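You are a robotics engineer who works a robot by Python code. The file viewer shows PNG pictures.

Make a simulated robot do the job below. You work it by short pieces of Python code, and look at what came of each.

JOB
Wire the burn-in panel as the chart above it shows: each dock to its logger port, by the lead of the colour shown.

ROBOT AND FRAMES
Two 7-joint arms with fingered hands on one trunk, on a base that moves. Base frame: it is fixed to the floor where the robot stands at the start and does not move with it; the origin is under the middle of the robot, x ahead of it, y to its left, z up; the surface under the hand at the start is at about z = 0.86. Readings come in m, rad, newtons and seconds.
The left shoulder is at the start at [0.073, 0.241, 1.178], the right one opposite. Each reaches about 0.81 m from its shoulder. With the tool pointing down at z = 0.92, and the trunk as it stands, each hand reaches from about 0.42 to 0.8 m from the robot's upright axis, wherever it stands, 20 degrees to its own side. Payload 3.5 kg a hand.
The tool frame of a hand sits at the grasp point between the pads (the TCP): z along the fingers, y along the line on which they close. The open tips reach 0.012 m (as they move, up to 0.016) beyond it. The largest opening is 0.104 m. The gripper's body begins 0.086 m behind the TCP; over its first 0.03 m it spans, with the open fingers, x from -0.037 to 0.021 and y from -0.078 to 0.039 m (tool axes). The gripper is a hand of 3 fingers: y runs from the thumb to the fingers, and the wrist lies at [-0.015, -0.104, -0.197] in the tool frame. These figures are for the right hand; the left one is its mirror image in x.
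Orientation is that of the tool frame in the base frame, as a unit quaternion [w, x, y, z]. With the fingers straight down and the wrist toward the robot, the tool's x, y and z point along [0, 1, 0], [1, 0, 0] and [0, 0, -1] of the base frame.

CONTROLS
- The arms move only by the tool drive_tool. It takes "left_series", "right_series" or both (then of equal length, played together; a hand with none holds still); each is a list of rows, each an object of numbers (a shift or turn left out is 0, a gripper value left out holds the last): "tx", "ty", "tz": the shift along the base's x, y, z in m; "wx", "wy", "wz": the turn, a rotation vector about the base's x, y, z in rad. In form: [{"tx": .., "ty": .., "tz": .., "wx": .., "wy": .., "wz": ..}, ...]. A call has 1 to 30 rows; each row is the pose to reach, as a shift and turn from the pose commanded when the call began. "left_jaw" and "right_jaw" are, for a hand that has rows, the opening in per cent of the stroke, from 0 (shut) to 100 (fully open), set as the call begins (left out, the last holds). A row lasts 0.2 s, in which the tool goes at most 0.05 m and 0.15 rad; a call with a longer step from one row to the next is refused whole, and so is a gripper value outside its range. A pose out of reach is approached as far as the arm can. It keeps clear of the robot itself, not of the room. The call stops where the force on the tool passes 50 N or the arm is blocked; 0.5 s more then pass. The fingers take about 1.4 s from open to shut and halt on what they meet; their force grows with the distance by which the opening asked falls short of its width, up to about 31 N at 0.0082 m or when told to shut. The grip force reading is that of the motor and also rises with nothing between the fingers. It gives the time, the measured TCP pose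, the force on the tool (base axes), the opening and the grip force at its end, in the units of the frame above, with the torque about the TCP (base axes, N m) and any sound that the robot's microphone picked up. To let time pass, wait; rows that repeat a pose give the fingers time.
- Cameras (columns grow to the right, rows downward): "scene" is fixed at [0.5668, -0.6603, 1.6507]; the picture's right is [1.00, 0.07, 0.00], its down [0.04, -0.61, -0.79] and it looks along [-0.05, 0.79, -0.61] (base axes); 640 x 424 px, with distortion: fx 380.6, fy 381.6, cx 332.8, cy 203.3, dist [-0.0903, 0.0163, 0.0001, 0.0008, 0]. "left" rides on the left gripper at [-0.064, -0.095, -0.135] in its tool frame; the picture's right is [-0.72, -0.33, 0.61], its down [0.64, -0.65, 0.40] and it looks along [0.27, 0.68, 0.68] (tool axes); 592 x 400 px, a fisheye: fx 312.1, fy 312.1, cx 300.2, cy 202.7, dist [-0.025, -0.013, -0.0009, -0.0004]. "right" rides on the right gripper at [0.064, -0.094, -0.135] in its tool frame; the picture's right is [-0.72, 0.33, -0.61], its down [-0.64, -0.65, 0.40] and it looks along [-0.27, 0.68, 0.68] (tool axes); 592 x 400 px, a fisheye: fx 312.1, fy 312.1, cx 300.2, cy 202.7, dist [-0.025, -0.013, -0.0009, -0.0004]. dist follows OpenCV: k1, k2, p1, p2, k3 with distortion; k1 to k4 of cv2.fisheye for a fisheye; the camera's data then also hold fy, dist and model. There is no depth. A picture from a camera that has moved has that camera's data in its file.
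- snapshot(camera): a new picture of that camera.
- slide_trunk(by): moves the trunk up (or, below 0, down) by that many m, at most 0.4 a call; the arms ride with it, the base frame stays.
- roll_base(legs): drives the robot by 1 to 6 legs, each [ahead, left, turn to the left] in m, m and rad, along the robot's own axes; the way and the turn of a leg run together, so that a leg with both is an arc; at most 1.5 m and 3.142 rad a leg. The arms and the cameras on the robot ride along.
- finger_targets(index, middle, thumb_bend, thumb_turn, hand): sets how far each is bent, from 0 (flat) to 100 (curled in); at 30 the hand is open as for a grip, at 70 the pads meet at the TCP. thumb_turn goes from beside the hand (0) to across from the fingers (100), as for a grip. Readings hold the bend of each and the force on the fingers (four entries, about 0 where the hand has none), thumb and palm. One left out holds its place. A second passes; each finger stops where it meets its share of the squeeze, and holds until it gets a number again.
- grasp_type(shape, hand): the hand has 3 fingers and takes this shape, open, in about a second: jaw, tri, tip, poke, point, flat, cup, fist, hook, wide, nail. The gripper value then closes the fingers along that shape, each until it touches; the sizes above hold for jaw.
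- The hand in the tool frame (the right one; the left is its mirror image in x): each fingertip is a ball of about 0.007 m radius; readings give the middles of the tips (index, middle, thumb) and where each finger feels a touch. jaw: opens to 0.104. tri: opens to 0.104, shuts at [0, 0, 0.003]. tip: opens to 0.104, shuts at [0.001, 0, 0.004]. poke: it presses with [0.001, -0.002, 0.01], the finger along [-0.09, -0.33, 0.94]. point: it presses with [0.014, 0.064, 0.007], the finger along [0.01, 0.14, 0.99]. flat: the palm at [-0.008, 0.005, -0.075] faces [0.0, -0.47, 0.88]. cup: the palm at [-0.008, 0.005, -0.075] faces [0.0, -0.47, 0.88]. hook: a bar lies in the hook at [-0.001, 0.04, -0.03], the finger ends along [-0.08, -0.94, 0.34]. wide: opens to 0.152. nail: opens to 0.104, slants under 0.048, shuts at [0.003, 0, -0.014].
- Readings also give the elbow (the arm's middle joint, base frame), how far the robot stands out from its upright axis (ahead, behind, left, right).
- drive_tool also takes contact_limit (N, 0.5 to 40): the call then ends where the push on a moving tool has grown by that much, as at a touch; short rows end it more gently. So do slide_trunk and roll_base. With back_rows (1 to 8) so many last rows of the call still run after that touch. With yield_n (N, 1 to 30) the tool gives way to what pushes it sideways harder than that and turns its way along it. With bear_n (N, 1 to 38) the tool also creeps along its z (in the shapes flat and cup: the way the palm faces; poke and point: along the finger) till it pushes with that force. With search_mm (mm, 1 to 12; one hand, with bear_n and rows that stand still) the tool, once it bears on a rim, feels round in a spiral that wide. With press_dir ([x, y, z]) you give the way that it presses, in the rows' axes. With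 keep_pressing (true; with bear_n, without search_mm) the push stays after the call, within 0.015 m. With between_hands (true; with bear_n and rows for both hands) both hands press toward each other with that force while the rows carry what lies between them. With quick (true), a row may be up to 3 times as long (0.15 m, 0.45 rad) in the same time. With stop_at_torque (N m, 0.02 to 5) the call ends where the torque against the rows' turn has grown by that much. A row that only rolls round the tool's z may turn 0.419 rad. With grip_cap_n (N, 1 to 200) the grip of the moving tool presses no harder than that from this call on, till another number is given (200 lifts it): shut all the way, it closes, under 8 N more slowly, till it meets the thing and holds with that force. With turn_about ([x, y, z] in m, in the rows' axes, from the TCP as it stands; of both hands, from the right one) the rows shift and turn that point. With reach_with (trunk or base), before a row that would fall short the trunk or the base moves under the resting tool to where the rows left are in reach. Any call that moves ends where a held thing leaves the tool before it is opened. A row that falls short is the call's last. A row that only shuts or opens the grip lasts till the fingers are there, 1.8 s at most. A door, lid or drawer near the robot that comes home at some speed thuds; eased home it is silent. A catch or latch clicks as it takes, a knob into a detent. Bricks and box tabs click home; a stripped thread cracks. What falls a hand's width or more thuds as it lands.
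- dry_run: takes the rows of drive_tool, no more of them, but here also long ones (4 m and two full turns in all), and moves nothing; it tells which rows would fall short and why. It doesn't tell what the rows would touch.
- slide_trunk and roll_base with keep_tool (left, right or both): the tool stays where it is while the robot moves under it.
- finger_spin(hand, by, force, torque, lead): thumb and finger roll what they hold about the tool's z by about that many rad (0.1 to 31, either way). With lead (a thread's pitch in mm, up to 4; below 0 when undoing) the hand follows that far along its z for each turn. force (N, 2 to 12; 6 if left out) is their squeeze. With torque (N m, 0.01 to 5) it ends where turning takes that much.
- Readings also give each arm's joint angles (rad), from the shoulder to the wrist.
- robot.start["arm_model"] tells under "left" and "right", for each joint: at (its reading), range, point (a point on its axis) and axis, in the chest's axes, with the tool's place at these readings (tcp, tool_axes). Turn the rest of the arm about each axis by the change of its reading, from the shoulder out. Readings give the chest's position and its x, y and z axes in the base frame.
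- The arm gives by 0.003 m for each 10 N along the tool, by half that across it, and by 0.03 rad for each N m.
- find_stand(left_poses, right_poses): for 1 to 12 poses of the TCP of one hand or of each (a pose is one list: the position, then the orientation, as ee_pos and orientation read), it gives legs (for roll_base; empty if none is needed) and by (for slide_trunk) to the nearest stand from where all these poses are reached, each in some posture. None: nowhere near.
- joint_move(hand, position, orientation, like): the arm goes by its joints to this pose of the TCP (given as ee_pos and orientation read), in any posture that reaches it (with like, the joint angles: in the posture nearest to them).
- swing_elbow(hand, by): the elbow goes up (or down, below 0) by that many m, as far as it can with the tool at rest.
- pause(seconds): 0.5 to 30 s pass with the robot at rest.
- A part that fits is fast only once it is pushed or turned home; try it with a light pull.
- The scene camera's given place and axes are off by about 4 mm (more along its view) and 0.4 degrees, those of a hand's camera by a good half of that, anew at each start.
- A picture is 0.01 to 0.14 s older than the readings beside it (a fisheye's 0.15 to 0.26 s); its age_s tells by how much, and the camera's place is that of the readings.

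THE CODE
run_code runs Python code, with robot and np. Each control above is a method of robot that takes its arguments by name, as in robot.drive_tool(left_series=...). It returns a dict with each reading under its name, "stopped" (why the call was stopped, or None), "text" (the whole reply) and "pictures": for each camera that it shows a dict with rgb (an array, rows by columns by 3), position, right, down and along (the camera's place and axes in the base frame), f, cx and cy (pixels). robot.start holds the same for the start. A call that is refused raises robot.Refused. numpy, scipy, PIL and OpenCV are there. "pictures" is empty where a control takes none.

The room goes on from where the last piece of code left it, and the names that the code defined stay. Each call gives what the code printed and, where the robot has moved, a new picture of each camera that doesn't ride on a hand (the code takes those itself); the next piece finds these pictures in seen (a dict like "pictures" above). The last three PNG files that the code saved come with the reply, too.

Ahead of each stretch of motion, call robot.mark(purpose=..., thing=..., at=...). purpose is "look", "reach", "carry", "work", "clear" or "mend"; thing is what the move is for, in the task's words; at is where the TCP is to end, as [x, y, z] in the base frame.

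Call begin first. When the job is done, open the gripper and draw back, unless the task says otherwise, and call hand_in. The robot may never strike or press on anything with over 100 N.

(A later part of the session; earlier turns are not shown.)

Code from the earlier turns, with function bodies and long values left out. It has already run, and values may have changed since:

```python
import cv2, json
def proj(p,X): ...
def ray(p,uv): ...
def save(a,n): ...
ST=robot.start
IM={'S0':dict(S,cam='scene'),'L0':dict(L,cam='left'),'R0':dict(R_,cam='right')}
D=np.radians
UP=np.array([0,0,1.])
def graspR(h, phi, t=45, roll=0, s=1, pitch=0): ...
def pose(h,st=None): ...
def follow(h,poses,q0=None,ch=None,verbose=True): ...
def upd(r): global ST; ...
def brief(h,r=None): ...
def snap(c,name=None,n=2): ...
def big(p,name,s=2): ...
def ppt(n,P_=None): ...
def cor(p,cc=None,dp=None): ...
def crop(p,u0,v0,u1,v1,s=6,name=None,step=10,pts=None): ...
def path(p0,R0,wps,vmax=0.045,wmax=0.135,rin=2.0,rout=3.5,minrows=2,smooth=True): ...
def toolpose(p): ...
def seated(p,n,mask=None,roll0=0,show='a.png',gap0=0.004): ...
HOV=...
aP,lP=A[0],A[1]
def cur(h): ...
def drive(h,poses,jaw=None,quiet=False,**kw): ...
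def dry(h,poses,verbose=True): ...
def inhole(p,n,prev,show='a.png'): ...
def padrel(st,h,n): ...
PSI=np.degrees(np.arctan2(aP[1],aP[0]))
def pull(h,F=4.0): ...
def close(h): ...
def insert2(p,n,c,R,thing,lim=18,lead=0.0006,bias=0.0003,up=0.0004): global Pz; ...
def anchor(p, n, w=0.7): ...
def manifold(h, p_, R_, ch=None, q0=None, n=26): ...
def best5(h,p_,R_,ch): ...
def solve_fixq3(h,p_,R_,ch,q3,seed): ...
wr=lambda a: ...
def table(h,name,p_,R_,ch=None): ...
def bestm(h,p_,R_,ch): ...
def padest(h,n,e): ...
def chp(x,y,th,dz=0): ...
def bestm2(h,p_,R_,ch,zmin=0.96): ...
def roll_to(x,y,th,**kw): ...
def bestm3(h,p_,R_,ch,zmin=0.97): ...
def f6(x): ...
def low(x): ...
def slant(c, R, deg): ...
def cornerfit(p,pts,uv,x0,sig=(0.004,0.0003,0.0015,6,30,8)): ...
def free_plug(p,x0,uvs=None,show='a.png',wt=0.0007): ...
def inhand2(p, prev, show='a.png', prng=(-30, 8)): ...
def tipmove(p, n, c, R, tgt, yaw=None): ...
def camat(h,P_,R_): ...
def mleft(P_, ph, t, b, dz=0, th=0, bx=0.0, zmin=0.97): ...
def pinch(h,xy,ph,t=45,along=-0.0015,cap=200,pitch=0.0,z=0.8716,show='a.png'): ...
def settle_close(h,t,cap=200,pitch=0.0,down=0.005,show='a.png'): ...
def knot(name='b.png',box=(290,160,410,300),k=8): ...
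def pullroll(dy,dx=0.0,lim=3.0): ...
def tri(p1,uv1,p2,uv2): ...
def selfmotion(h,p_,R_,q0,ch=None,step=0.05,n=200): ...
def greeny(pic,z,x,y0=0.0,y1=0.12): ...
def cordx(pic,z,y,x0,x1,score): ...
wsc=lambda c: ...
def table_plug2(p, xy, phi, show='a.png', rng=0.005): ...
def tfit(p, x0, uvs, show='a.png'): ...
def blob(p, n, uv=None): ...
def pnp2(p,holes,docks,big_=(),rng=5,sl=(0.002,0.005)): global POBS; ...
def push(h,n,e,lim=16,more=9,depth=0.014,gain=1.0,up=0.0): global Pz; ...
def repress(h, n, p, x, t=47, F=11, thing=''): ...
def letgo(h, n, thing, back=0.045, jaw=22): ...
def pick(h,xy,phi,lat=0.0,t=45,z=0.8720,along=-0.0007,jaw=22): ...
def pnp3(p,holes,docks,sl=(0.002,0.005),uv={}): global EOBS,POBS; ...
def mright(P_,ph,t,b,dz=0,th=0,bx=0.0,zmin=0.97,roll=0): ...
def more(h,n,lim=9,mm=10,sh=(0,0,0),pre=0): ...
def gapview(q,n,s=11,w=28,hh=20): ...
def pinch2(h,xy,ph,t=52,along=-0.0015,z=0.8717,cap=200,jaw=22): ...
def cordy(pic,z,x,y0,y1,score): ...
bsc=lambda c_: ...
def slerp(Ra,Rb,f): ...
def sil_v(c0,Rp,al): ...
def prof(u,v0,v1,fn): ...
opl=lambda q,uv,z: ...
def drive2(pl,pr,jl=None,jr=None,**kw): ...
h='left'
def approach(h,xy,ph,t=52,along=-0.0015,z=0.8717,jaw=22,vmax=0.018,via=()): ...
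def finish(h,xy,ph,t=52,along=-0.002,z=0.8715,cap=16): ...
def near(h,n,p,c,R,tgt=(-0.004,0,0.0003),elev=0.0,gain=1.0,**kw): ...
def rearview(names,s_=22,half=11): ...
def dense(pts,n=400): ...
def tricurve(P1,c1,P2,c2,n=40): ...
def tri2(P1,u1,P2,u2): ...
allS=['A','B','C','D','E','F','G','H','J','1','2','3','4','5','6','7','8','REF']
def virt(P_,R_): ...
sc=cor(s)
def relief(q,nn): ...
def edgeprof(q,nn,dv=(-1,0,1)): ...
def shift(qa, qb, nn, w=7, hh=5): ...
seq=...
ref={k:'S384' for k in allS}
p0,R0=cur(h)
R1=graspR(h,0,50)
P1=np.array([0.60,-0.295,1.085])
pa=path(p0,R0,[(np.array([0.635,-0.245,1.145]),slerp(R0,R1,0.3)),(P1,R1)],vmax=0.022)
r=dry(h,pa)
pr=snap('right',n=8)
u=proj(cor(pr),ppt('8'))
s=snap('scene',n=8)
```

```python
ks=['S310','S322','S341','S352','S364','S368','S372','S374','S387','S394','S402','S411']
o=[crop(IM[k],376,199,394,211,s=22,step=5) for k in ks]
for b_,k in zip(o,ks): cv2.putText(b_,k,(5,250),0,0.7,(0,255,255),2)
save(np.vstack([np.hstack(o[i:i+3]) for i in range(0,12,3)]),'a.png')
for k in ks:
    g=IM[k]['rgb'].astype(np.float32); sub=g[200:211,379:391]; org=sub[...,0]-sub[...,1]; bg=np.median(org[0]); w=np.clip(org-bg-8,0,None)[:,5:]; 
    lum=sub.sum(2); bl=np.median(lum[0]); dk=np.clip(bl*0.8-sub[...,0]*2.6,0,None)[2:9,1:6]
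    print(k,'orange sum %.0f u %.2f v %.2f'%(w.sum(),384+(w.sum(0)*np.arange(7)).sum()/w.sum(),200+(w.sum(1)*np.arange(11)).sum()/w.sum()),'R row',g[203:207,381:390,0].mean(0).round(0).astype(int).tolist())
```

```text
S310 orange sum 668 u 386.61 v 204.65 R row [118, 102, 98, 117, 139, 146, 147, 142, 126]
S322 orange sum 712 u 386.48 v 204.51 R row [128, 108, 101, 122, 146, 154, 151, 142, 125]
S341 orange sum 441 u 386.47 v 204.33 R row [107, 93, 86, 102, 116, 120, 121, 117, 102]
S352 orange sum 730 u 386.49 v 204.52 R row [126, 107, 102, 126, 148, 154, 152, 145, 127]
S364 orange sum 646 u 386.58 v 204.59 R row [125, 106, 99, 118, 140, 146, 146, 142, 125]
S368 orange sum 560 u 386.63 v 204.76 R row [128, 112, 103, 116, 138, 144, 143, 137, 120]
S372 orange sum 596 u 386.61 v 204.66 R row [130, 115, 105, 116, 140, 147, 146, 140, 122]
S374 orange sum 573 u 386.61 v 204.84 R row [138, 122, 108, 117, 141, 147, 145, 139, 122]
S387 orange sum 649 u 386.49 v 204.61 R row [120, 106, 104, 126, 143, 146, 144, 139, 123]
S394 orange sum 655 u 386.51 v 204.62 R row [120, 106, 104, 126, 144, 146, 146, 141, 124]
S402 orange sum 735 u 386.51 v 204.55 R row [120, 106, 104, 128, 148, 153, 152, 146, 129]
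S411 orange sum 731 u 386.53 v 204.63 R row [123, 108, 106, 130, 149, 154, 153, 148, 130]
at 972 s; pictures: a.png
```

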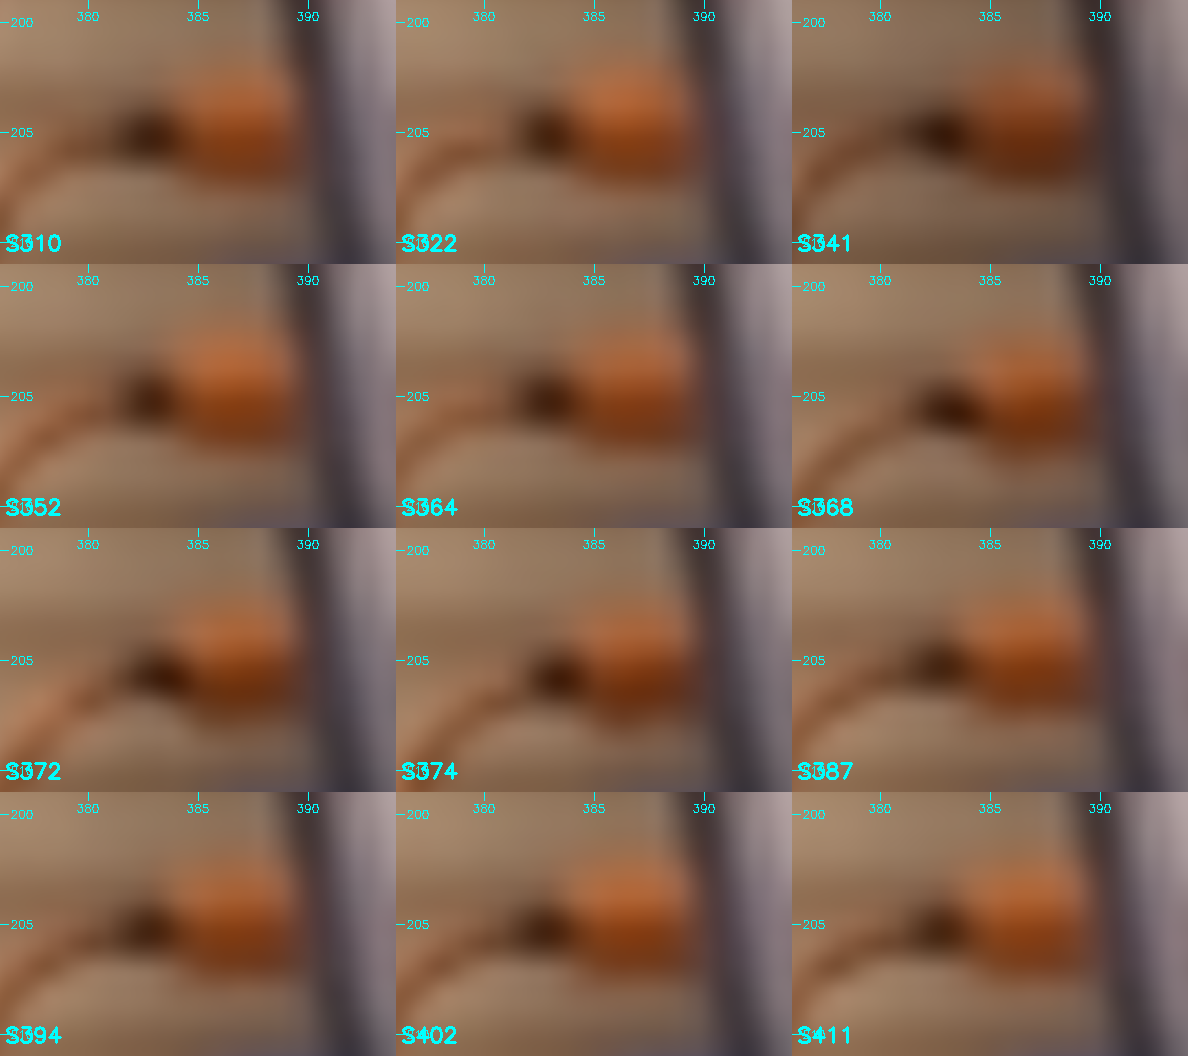

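```python
sc=cor(s); prc=cor(pr)
gS=[(405,302.3),(398,301.7),(388,302),(378,302.3),(368,301.7),(360,302),(352,303.3)]
gR=dense([(17,93.3),(13,97.5),(9.5,103),(6.5,111),(4,119),(1.5,127),(0,133)],300)
r2=ray(prc,gR); GS=[]
for u_ in dense(gS,12):
    a=ray(sc,u_); nn=np.cross(a,r2); nn/=np.linalg.norm(nn,axis=1)[:,None]; dist=np.abs(nn@(prc['position']-sc['position'])); j=dist.argmin()
    X,dd=tri2(sc,u_,prc,gR[j]); print(u_.round(0),X.round(3),round(dd,4),j); GS.append(X)
print(tri2(sc,(328,303.5),cor(IM['L410']),(206,294)))
p0,R0=cur(h); Rg=graspR(h,PSI,44); G8=ppt('8')-aP*0.017+UP*0.0005-Rg@np.array([0,-0.0005,0.003])
wp=[(np.array([0.615,-0.238,1.14]),graspR(h,-14,40)),(np.array([0.578,-0.248,1.085]),graspR(h,-28,44)),(np.array([0.59,-0.25,1.03]),graspR(h,-24,44)),(np.array([0.635,-0.24,1.016]),graspR(h,-8,44)),(G8-0.025*Rg[:,2],Rg)]
pa=path(p0,R0,wp,vmax=0.025,wmax=0.12); print(len(pa),G8); r=dry(h,pa+[(G8,Rg),(G8+0.01*aP,Rg)])
```

```text
[405. 302.] [ 0.673 -0.229  1.095] 0.0001 2
[400. 302.] [ 0.665 -0.228  1.093] 0.0 28
[395. 302.] [ 0.656 -0.226  1.091] 0.0 55
[391. 302.] [ 0.648 -0.224  1.087] 0.0001 86
[386. 302.] [ 0.64 -0.22  1.08] 0.0001 127
[381. 302.] [ 0.632 -0.213  1.07 ] 0.0 176
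[376. 302.] [ 0.624 -0.206  1.06 ] 0.0 226
[371. 302.] [ 0.616 -0.197  1.049] 0.0 281
[366. 302.] [ 0.608 -0.197  1.046] 0.0052 299
[362. 302.] [ 0.601 -0.203  1.049] 0.012 299
[357. 302.] [ 0.594 -0.209  1.052] 0.0183 299
[352. 303.] [ 0.587 -0.216  1.054] 0.0239 299
(array([ 0.5211, -0.0597,  0.8513]), np.float64(0.006561568196653012))
16 [ 0.6914 -0.2238  0.9974]
every row is in reach
at 972 s; pictures: scene
```

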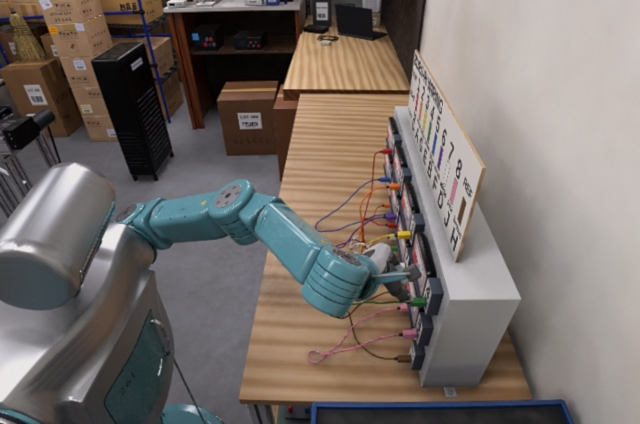

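```python
robot.mark(purpose='mend',thing='pink plug in dock 8',at=G8.tolist())
pa=path(p0,R0,wp,vmax=0.02,wmax=0.11); drive(h,pa,jaw=23); print(ST['left_elbow'])
p=snap(h,n=3); big(p,'b.png'); pnp3(p,[],['4','8']); x8,b=seated(p,'8',HOV[h],-10,gap0=0.0018,show='a.png'); s=snap('scene',n=6); crop(s,290,240,450,380,s=7,name='c.png')
```

```text
t=976.1 stop=None p=[ 0.6729 -0.2237  1.0148] F=[-0.6, -0.3, 0.2] T=[0.0, -0.01, 0.0] w=0.0223 g=0.1 ff=[0.0, 0.0, 0.1, 0.0, 0.1, 0.0]
   tips [[0.0002, 0.0202, 0.0037], [0.0093, -0.0041, -0.0483], [-0.0002, -0.0207, 0.0028]] q [2.061, 0.035, -1.792, 1.246, 1.018, -1.892, 2.971]
    left joints allow a turn about the tool's z of: [6.283, -0.175]
[0.3964, -0.0935, 1.1676]
pnp L414 [] edges 32 rms 0.34 slack [0.4 0.4 0.8 0.6 2.2 0.3]
seated 8 gap,l,up mm [2.08 0.02 0.06] deg [ 2.8 -3.2 -9. ] sd [0.27 0.21 0.34] [1.2 1.8 1.1] rms 0.68
at 976 s; pictures: scene, b.png, a.png, c.png
```

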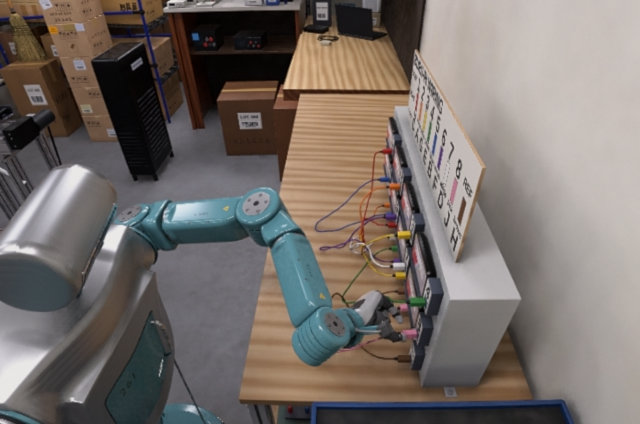

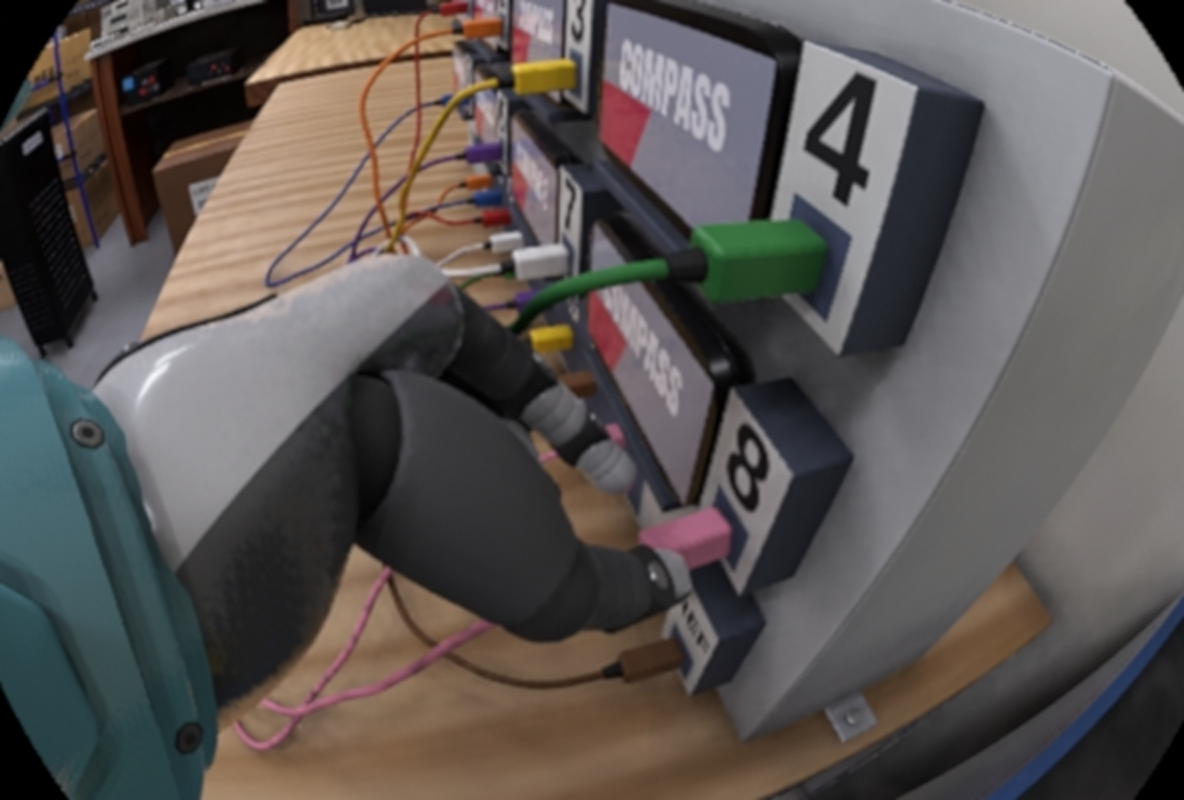

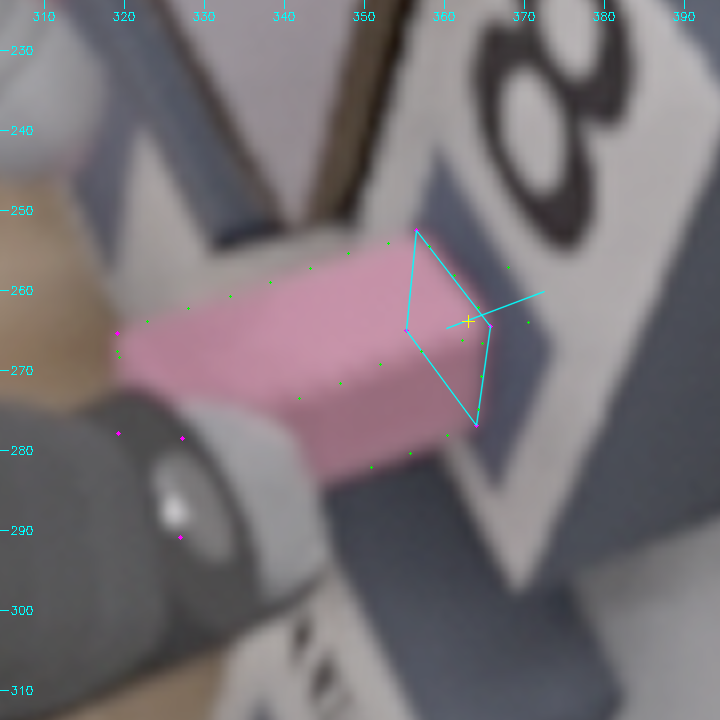

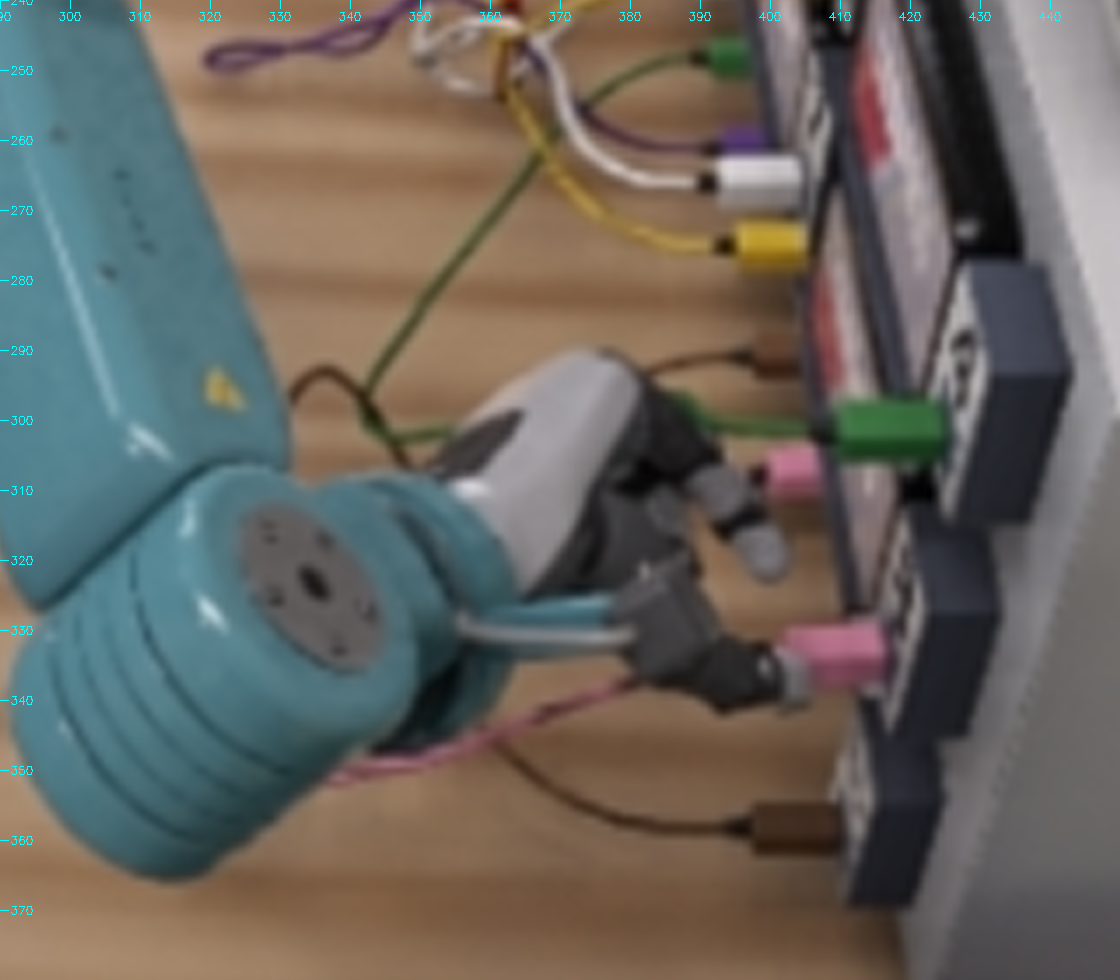

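```python
n='8'; tp,tR=toolpose(cor(p)); p0,R0=cur(h); Rg=R0
G=ppt(n)-aP*(x8[0]+0.0152)+UP*0.0008-lP*0.0004-Rg@np.array([0,-0.0005,0.003]); G=G-(tp-p0)
robot.mark(purpose='work',thing='pink plug in dock 8',at=G.tolist())
drive(h,path(p0,R0,[(G,Rg)],vmax=0.009,rin=1,rout=3)+[(G,Rg)],quiet=True); print('pad',*padrel(ST,h,n))
r=upd(robot.drive_tool(left_series=[dict(tz=0.0)]*2,left_jaw=0,grip_cap_n=24)); brief(h); print('pad',*padrel(ST,h,n))
p=snap(h); pnp3(p,[],['4','8']); c,R,xh,a,gap=inhole(p,n,np.r_[0.015,0,-0.001,0,D(-3),0],show='b.png'); Pz=pose(h)[0].copy()
if ST[h+'_finger forces'][0]>5:
    ok,d=more(h,n,lim=14,mm=13)
    p=snap(h); pnp3(p,[],['4','8']); c,R,xh,a,gap=inhole(p,n,xh); s=snap('scene',n=6)
```

```text
pad [-16.3  -0.6   1.9] [-0.1 -0.1 -0.4]
t=979.5 stop=None p=[ 0.6919 -0.2241  0.9991] F=[-0.1, -1.8, 0.8] T=[-0.04, -0.05, 0.03] w=0.0055 g=23.6 ff=[22.7, 0.1, 0.0, 0.1, 23.7, 0.0]
   tips [[-0.0017, 0.011, 0.0034], [0.0091, -0.0028, -0.0542], [-0.0001, -0.0112, 0.0031]] q [2.018, 0.007, -1.812, 1.154, 0.981, -1.833, 2.937]
    left_mean force: [-0.62, -0.49, 0.04] | left_touch: [[-0.001, 0.0071, 0.0043], -, [0.0, -0.0064, 0.0046]] | right_mean force: [-0.15, 0.11, -0.07] | left joints allow a turn about the tool's z of: [6.283, -0.349]
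pad [-15.5   0.2   2.2] [-0.2 -1.8  0.8]
pnp L416 [] edges 31 rms 0.48 slack [-0.  -0.5 -0.9  1.   1.1  0.2]
in hole: gap 2.1 mm, at mouth [0.5 0.3] yaw,elev [1.7 1. ] in hand [13.8 -0.1 -1.5] [ 1.8 -1.8 -3.5] rms 0.90
t=981.5 stop=stopped in row 8 (left hand): the force on the tool changed by as much as was asked; the commanded pose now lies on the row's line, as far along as the tool got p=[ 0.6936 -0.223   0.9992] F=[-5.2, -0.7, 2.2] T=[-0.03, -0.01, 0.06] w=0.0054 g=23.9 ff=[24.6, 0.0, 0.0, 0.0, 25.6, 0.0]
   tips [[-0.0017, 0.011, 0.0034], [0.0074, -0.003, -0.0583], [0.003, -0.0101, 0.0029]] q [2.012, -0.002, -1.805, 1.122, 0.976, -1.833, 2.92]
    left_touch: [[-0.001, 0.0073, 0.0034], -, [0.0022, -0.0059, 0.0032]] | left joints allow a turn about the tool's z of: [6.283, -0.524] | stopped in row 8 (left hand): the force on the tool changed by as much as was asked; the commanded pose now lies on the row's line, as far along as the tool got
depth,l,up mm [1.8 1.  0.1] pad [-15.1   1.7   1.7] [-5.2 -0.4  2.2] no snap
F [-5.2 -0.4  2.2] M at mouth [-0.026  0.005  0.072]
pnp L417 [] edges 30 rms 0.43 slack [ 0.5 -0.3  0.2  2.5  0.7 -0.4]
in hole: gap 1.5 mm, at mouth [0.4 0.5] yaw,elev [-2.5  0.1] in hand [13.5  0.2 -1.6] [-2.8 -1.1 -3.3] rms 0.73
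at 982 s; pictures: scene, b.png, a.png
```

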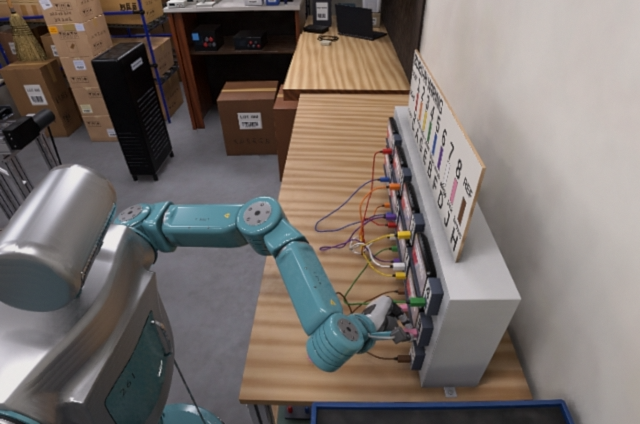

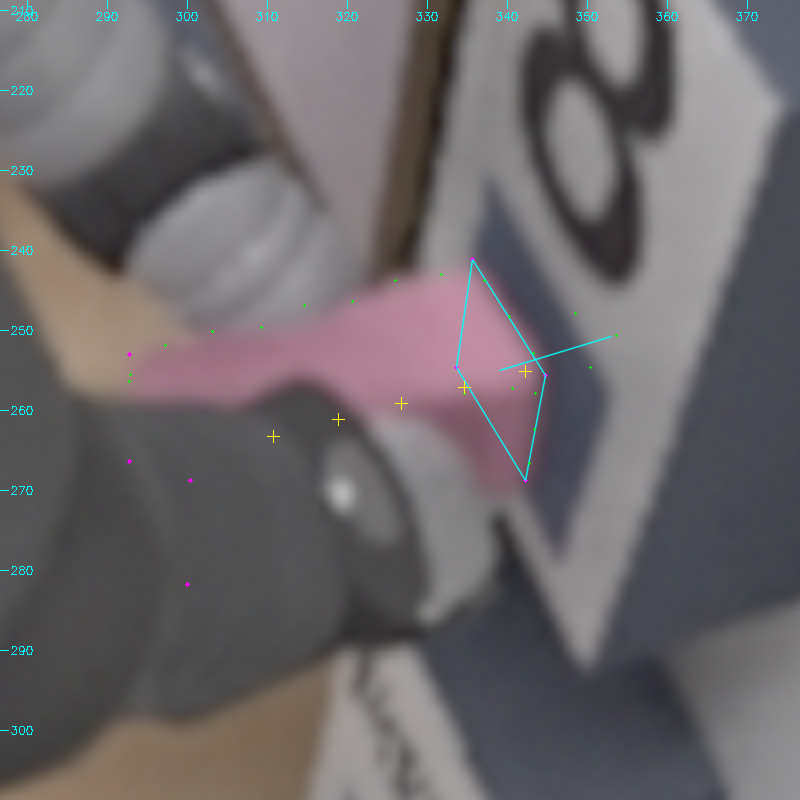

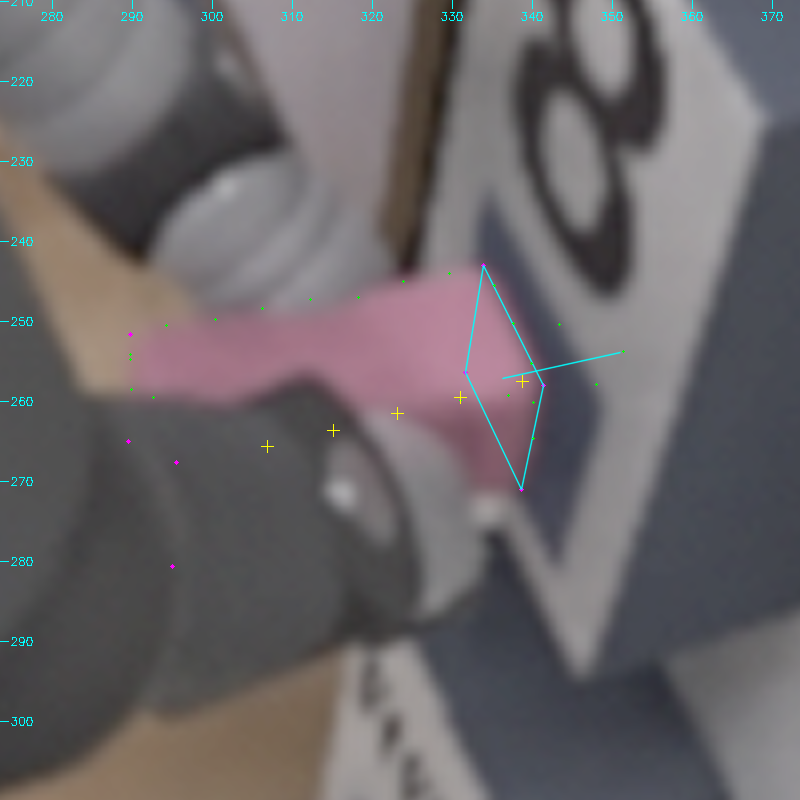

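```python
pb_=p; f=pull(h,3.0)
p=snap(h); pnp3(p,[],['4','8']); x0=xh.copy(); x0[0]+=0.001; c,R,xh,a,gap=inhole(p,n,x0,show='a.png')
s2=snap('scene',n=6); o=[crop(q,392,323,422,343,s=22,step=5) for q in [IM['S384'],IM['S411'],s,s2]]; save(np.vstack([np.hstack(o[:2]),np.hstack(o[2:])]),'b.png')
```

```text
pull: cmd 4.1 mm, moved 1.7 mm, force along 3.6 N [ 3.6 -1.3  2.4] None []
pnp L419 [] edges 32 rms 0.52 slack [1.1 0.3 0.2 2.3 1.8 2.9]
in hole: gap 1.6 mm, at mouth [0.3 0.5] yaw,elev [-2.6  1.2] in hand [13.9  0.4 -1.3] [-2.5 -2.  -2.7] rms 0.80
at 982 s; pictures: scene, a.png, b.png
```

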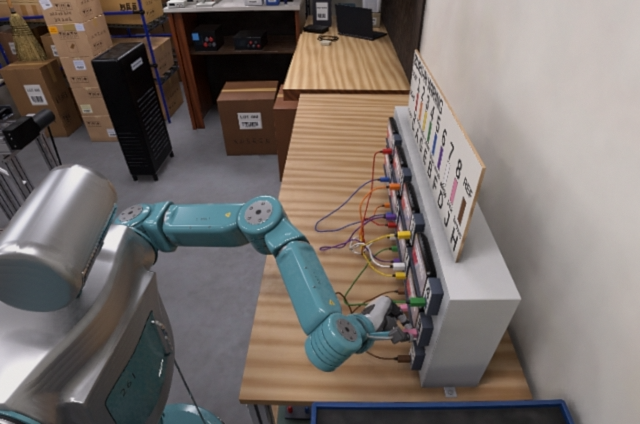

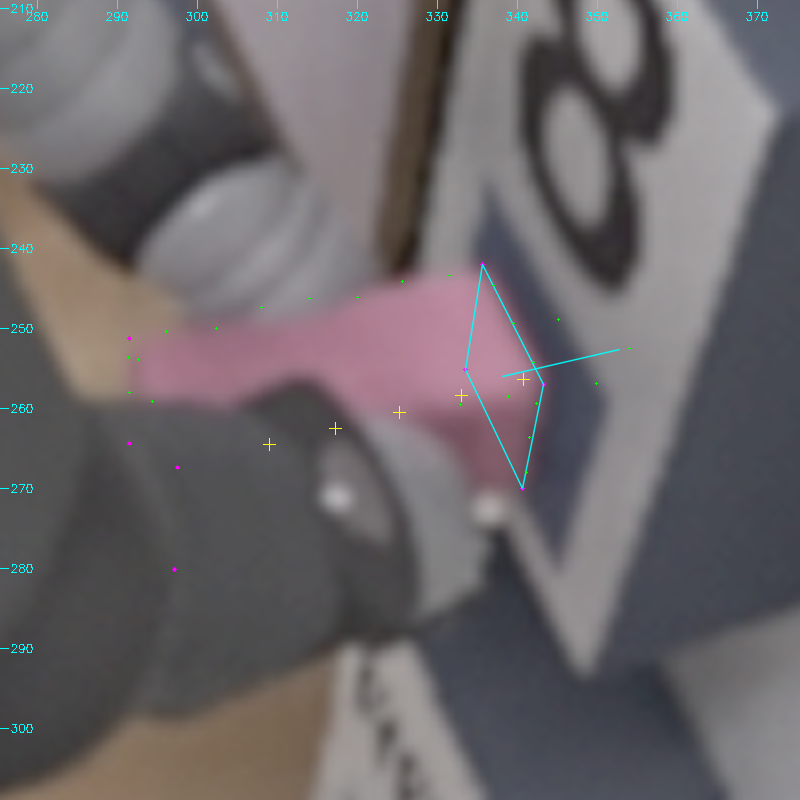

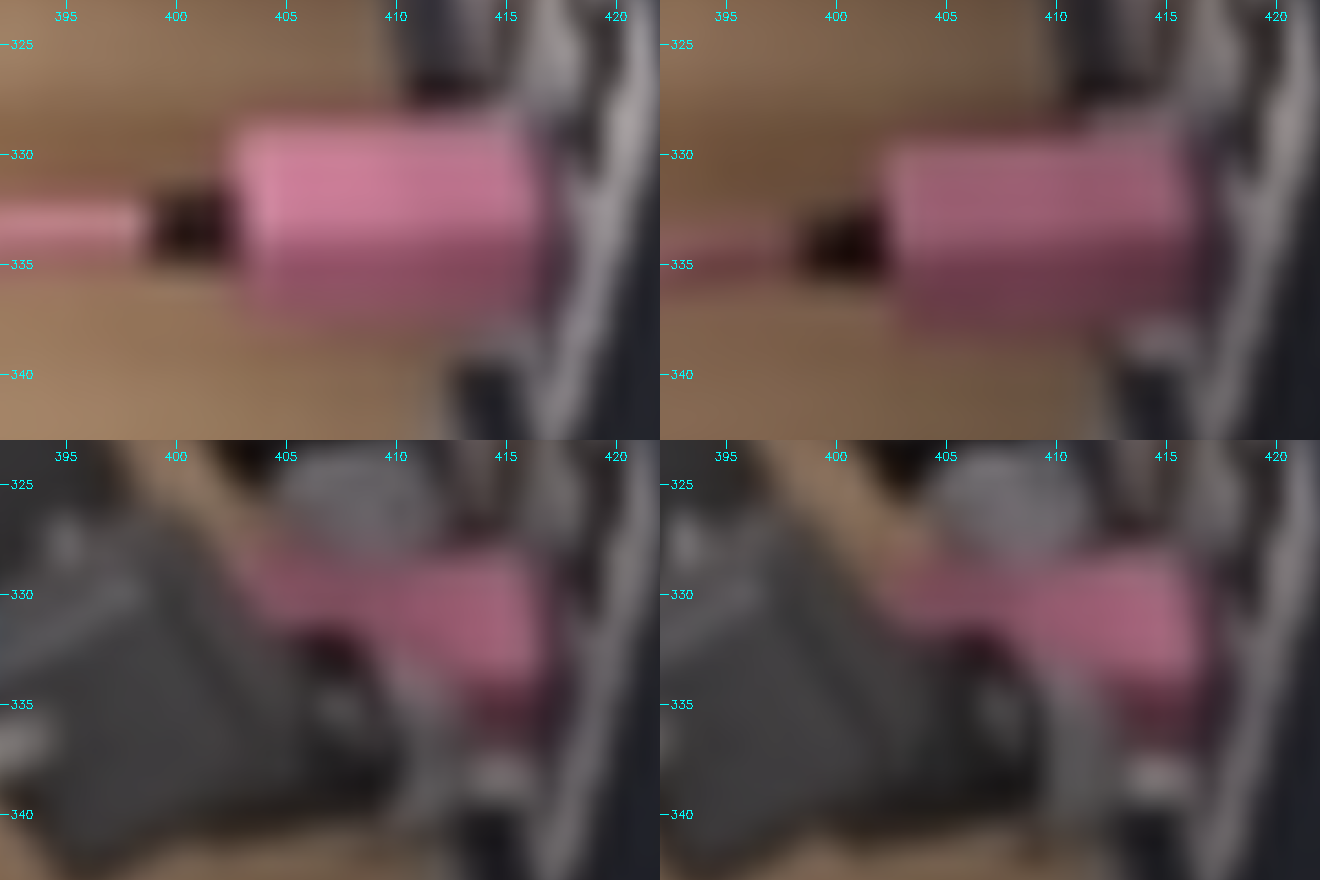

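```python
p0,R0=cur(h)
wp=[(p0-0.028*R0[:,2],R0),(np.array([0.63,-0.24,1.028]),graspR(h,-10,44)),(np.array([0.582,-0.25,1.05]),graspR(h,-28,44))]
pa=[(p0+aP*0.001,R0),(p0+aP*0.001,R0)]+path(p0+aP*0.001,R0,wp,vmax=0.016,wmax=0.1,rin=2,rout=3); r=dry(h,pa)
if 'every row' in r['text']:
    robot.mark(purpose='clear',thing='pink plug',at=wp[-1][0].tolist()); drive(h,pa,jaw=24)
    p=snap(h,n=3); big(p,'b.png'); s=snap('scene',n=10); crop(s,290,130,450,380,s=5,name='c.png')
    print([(nn,np.round(shift(IM['S384' if nn not in ('4',) else 'S411'],s,nn),2).tolist()) for nn in ['8','4','REF','J','H','G','F','E','7','3']])
```

```text
every row is in reach
t=985.6 stop=None p=[ 0.5812 -0.2503  1.0465] F=[0.1, 0.3, -0.4] T=[-0.01, 0.01, -0.01] w=0.0267 g=0.1 ff=[0.1, 0.0, 0.0, 0.0, 0.1, 0.1]
   tips [[-0.0005, 0.0185, 0.0038], [0.0094, -0.004, -0.0479], [-0.0009, -0.0199, 0.0026]] q [2.185, 0.367, -1.681, 1.979, 1.005, -1.78, 2.875]
    left joints allow a turn about the tool's z of: [6.283, -0.349]
[('8', [0.03, -0.45, -0.1]), ('4', [0.25, -1.5, -1.2]), ('REF', [0.03, -0.05, 0.0]), ('J', [0.03, 0.0, 0.2]), ('H', [0.01, 0.0, 0.0]), ('G', [0.04, 0.1, 0.1]), ('F', [0.04, 0.0, -0.1]), ('E', [0.03, 0.0, 0.1]), ('7', [0.03, 0.0, 0.0]), ('3', [0.06, -0.15, -0.1])]
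at 986 s; pictures: scene, b.png, c.png
```

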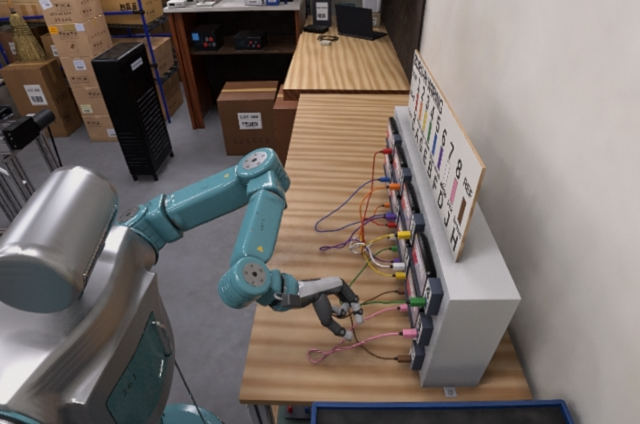

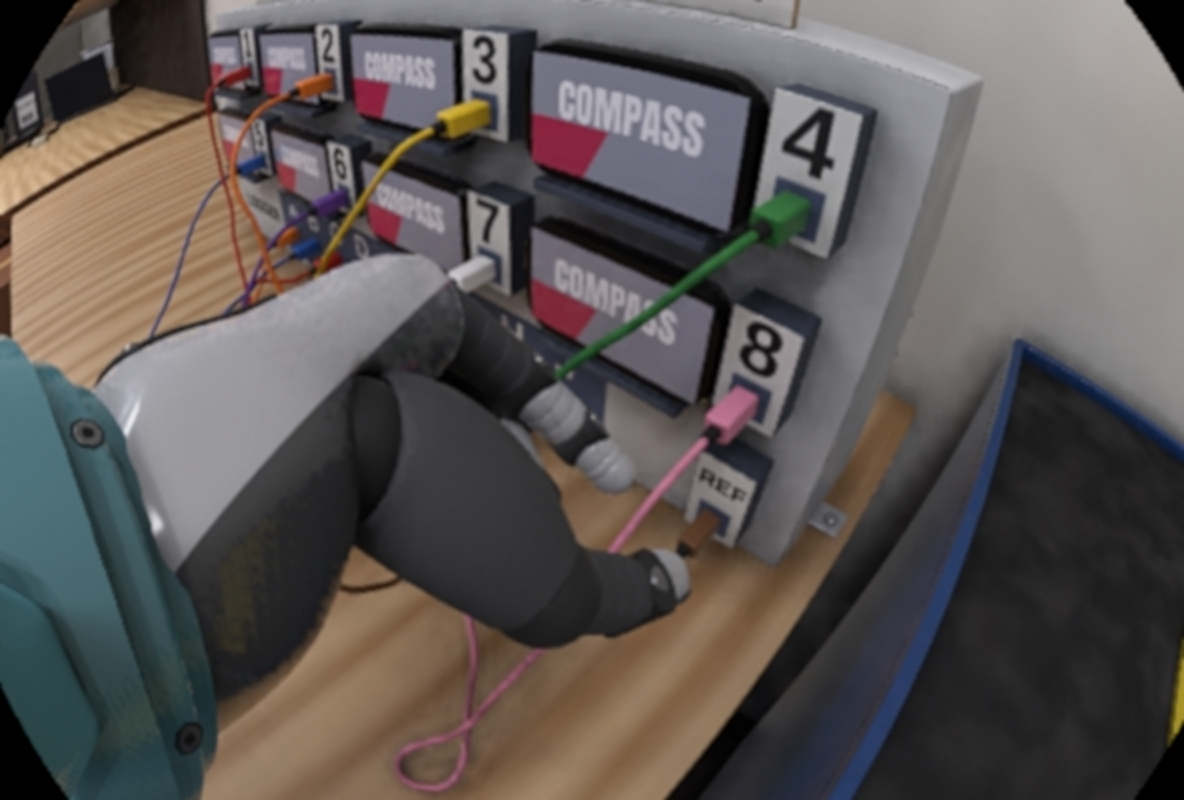

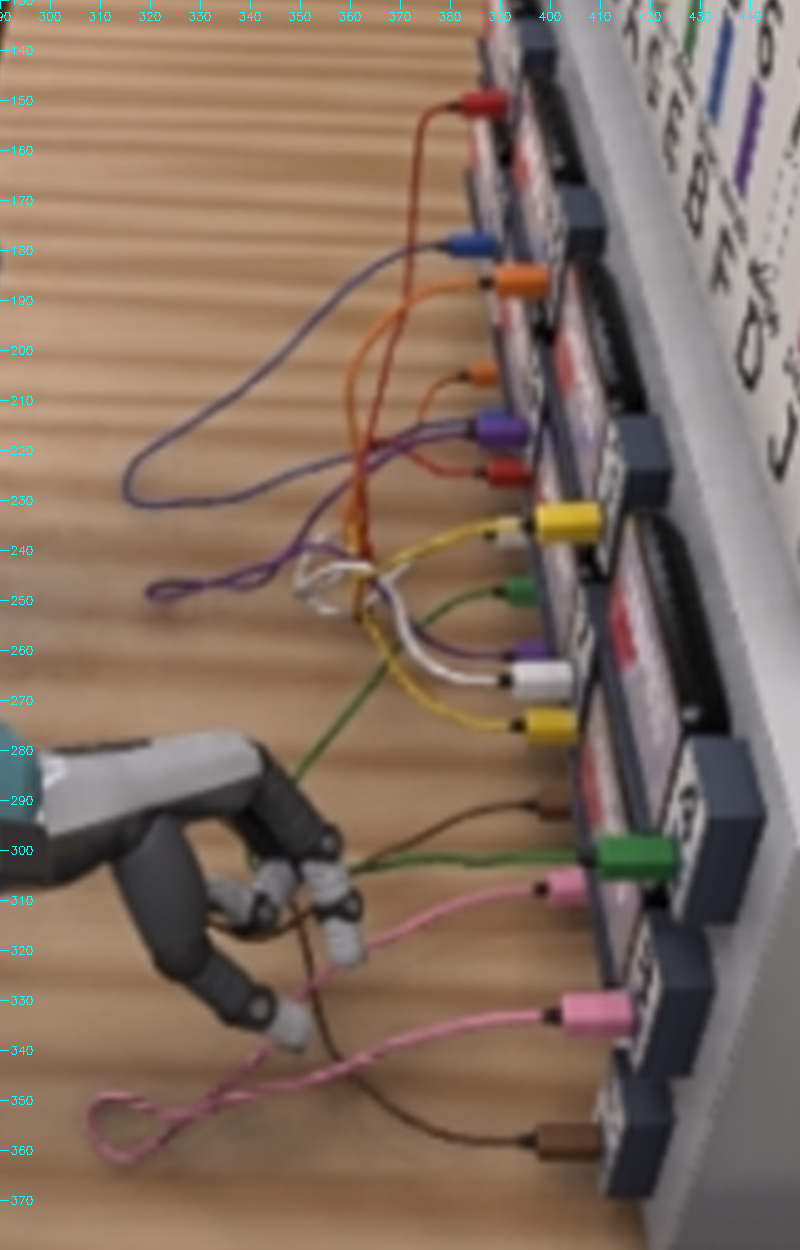

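```python
Sn=[k for k in IM if IM[k]['cam']=='scene']; print(Sn[-8:])
def edges8(q,v0,v1):
    g=q['rgb'].astype(np.float32)[v0:v1+1]; r_=g[...,0].mean(0); gg=g[...,1].mean(0)
    def cross(a,i0,i1,lev):
        for i in range(i0,i1):
            if (a[i]-lev)*(a[i+1]-lev)<=0: return i+(lev-a[i])/(a[i+1]-a[i])
    hi=np.median(r_[405:409]); lo=r_[399:403].min(); hi2=np.median(r_[412:415]); lo2=r_[416:419].min()
    return cross(r_,401,406,(hi+lo)/2),cross(r_,414,419,(hi2+lo2)/2)
for k in ['S364','S384','S389','S394','S411']+Sn[-6:]:
    print(k,[np.round(np.array(edges8(IM[k],a_,b_),float),2).tolist() for a_,b_ in((330,331),(332,333),(335,336))])
o=[crop(q,392,323,422,343,s=22,step=5) for q in [IM['S384'],IM['S411'],IM['S364'],s]]; save(np.vstack([np.hstack(o[:2]),np.hstack(o[2:])]),'b.png')
o=[crop(IM[k],400,291,432,311,s=20,step=5) for k in ['S411',Sn[-4],Sn[-2],Sn[-1]]]; save(np.vstack([np.hstack(o[:2]),np.hstack(o[2:])]),'c.png')
for k in ['L414','L416','L417','L419']:
    x4,b=seated(IM[k],'4',None,0,gap0=0.0012,show='a.png')
```

```text
['S399', 'S402', 'S411', 'S413', 'S415', 'S418', 'S420', 'S422']
S364 [[402.77, 416.04], [402.89, 416.21], [403.1, 416.11]]
S384 [[402.7, 416.02], [402.85, 416.22], [403.04, 416.1]]
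S389 [[402.7, 416.04], [402.81, 416.21], [403.01, 416.1]]
S394 [[402.17, 415.65], [402.3, 415.93], [402.32, 415.87]]
S411 [[402.22, 415.67], [402.38, 415.95], [402.38, 415.77]]
S411 [[402.22, 415.67], [402.38, 415.95], [402.38, 415.77]]
S413 [[402.2, 415.67], [402.37, 415.95], [402.37, 415.76]]
S415 [[402.43, 415.74], [nan, 416.1], [401.86, 416.03]]
S418 [[402.91, 416.36], [401.15, 416.43], [401.6, 415.88]]
S420 [[401.71, 416.17], [405.39, 416.31], [403.96, 416.19]]
S422 [[402.33, 415.86], [402.36, 416.1], [402.36, 415.89]]
seated 4 gap,l,up mm [ 0.2   0.17 -0.11] deg [-8.5 -5.1  7.6] sd [0.22 0.26 0.18] [0.8 0.5 0.7] rms 1.10
seated 4 gap,l,up mm [ 0.68  0.37 -0.11] deg [ 1.6 -0.7  6.8] sd [0.21 0.24 0.12] [0.8 0.4 0.5] rms 0.95
seated 4 gap,l,up mm [1.43 0.21 0.6 ] deg [ 3.9 -1.1  0.6] sd [0.17 0.23 0.11] [0.6 0.4 0.5] rms 0.93
seated 4 gap,l,up mm [1.17 0.14 0.29] deg [ 2.1 -1.4  6.5] sd [0.2  0.24 0.13] [0.7 0.3 0.6] rms 0.98
at 986 s; pictures: b.png, c.png, a.png
```

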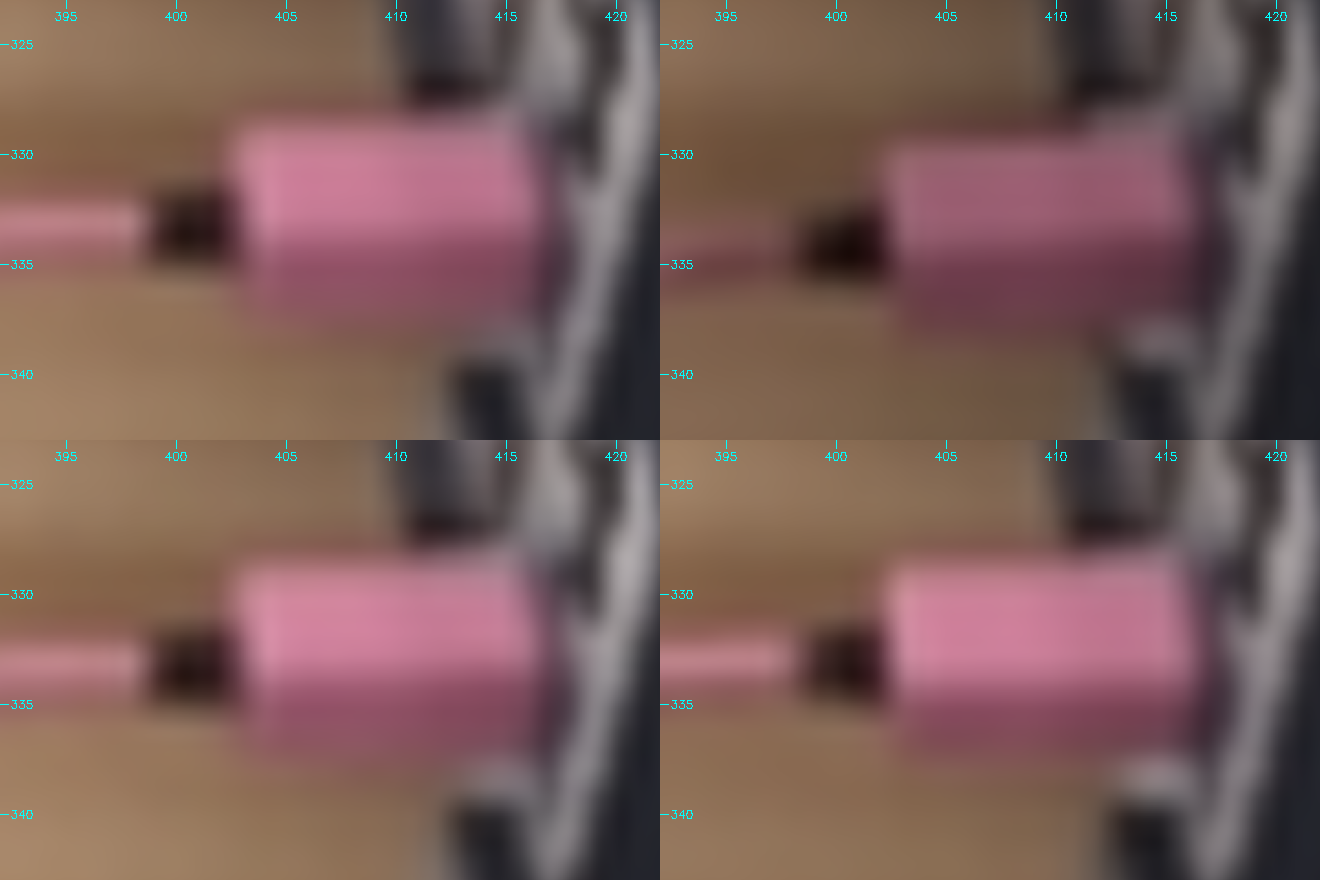

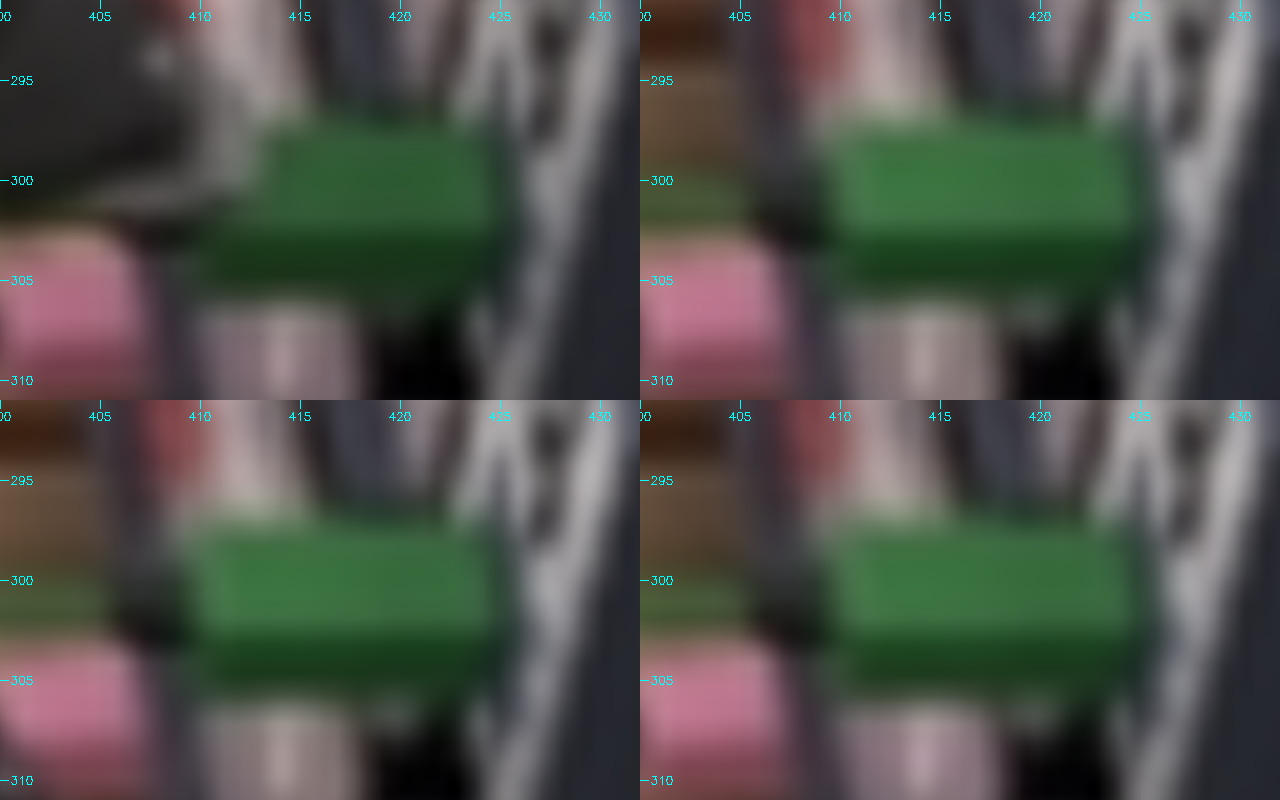

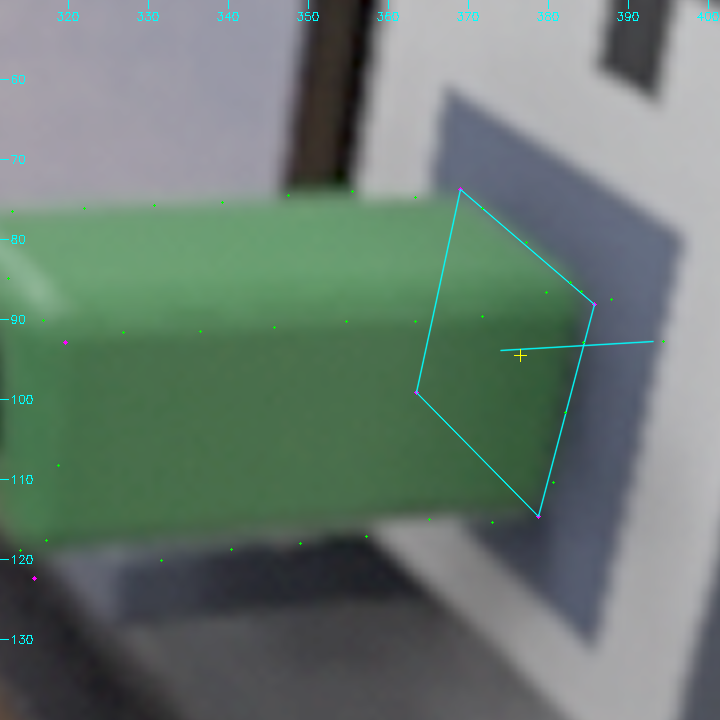

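```python
print([(nn,np.round(shift(IM['S364'],s,nn),2).tolist()) for nn in ['A','B','C','D','1','2','5','6']])
o=[crop(q,378,208,412,256,s=16,step=5) for q in [IM['S364'],s]]; save(np.hstack(o),'a.png')
p0,R0=cur(h); Rr=graspR(h,-68,42); Pr=np.array([0.45,0.08,1.01])
wp=[(np.array([0.545,-0.2,1.075]),graspR(h,-55,44)),(np.array([0.50,-0.06,1.06]),graspR(h,-80,44)),(Pr,Rr)]
pa=path(p0,R0,wp,vmax=0.035); print(len(pa)); r=dry(h,pa); follow(h,pa)
```

```text
[('A', [0.03, -0.25, 0.0]), ('B', [0.03, 0.1, 0.0]), ('C', [0.02, 0.0, 0.1]), ('D', [0.25, 0.3, 0.4]), ('1', [0.03, 0.1, -0.1]), ('2', [0.02, 0.05, 0.0]), ('5', [0.02, -0.05, 0.0]), ('6', [0.03, 0.1, 0.0])]
16
every row is in reach
  max err 0.0000 min margin 0.16 end q [ 1.64  1.94 -1.26  2.18  1.81 -0.73  0.85] elbow [0.024 0.216 1.117]
at 986 s; pictures: scene, a.png
```

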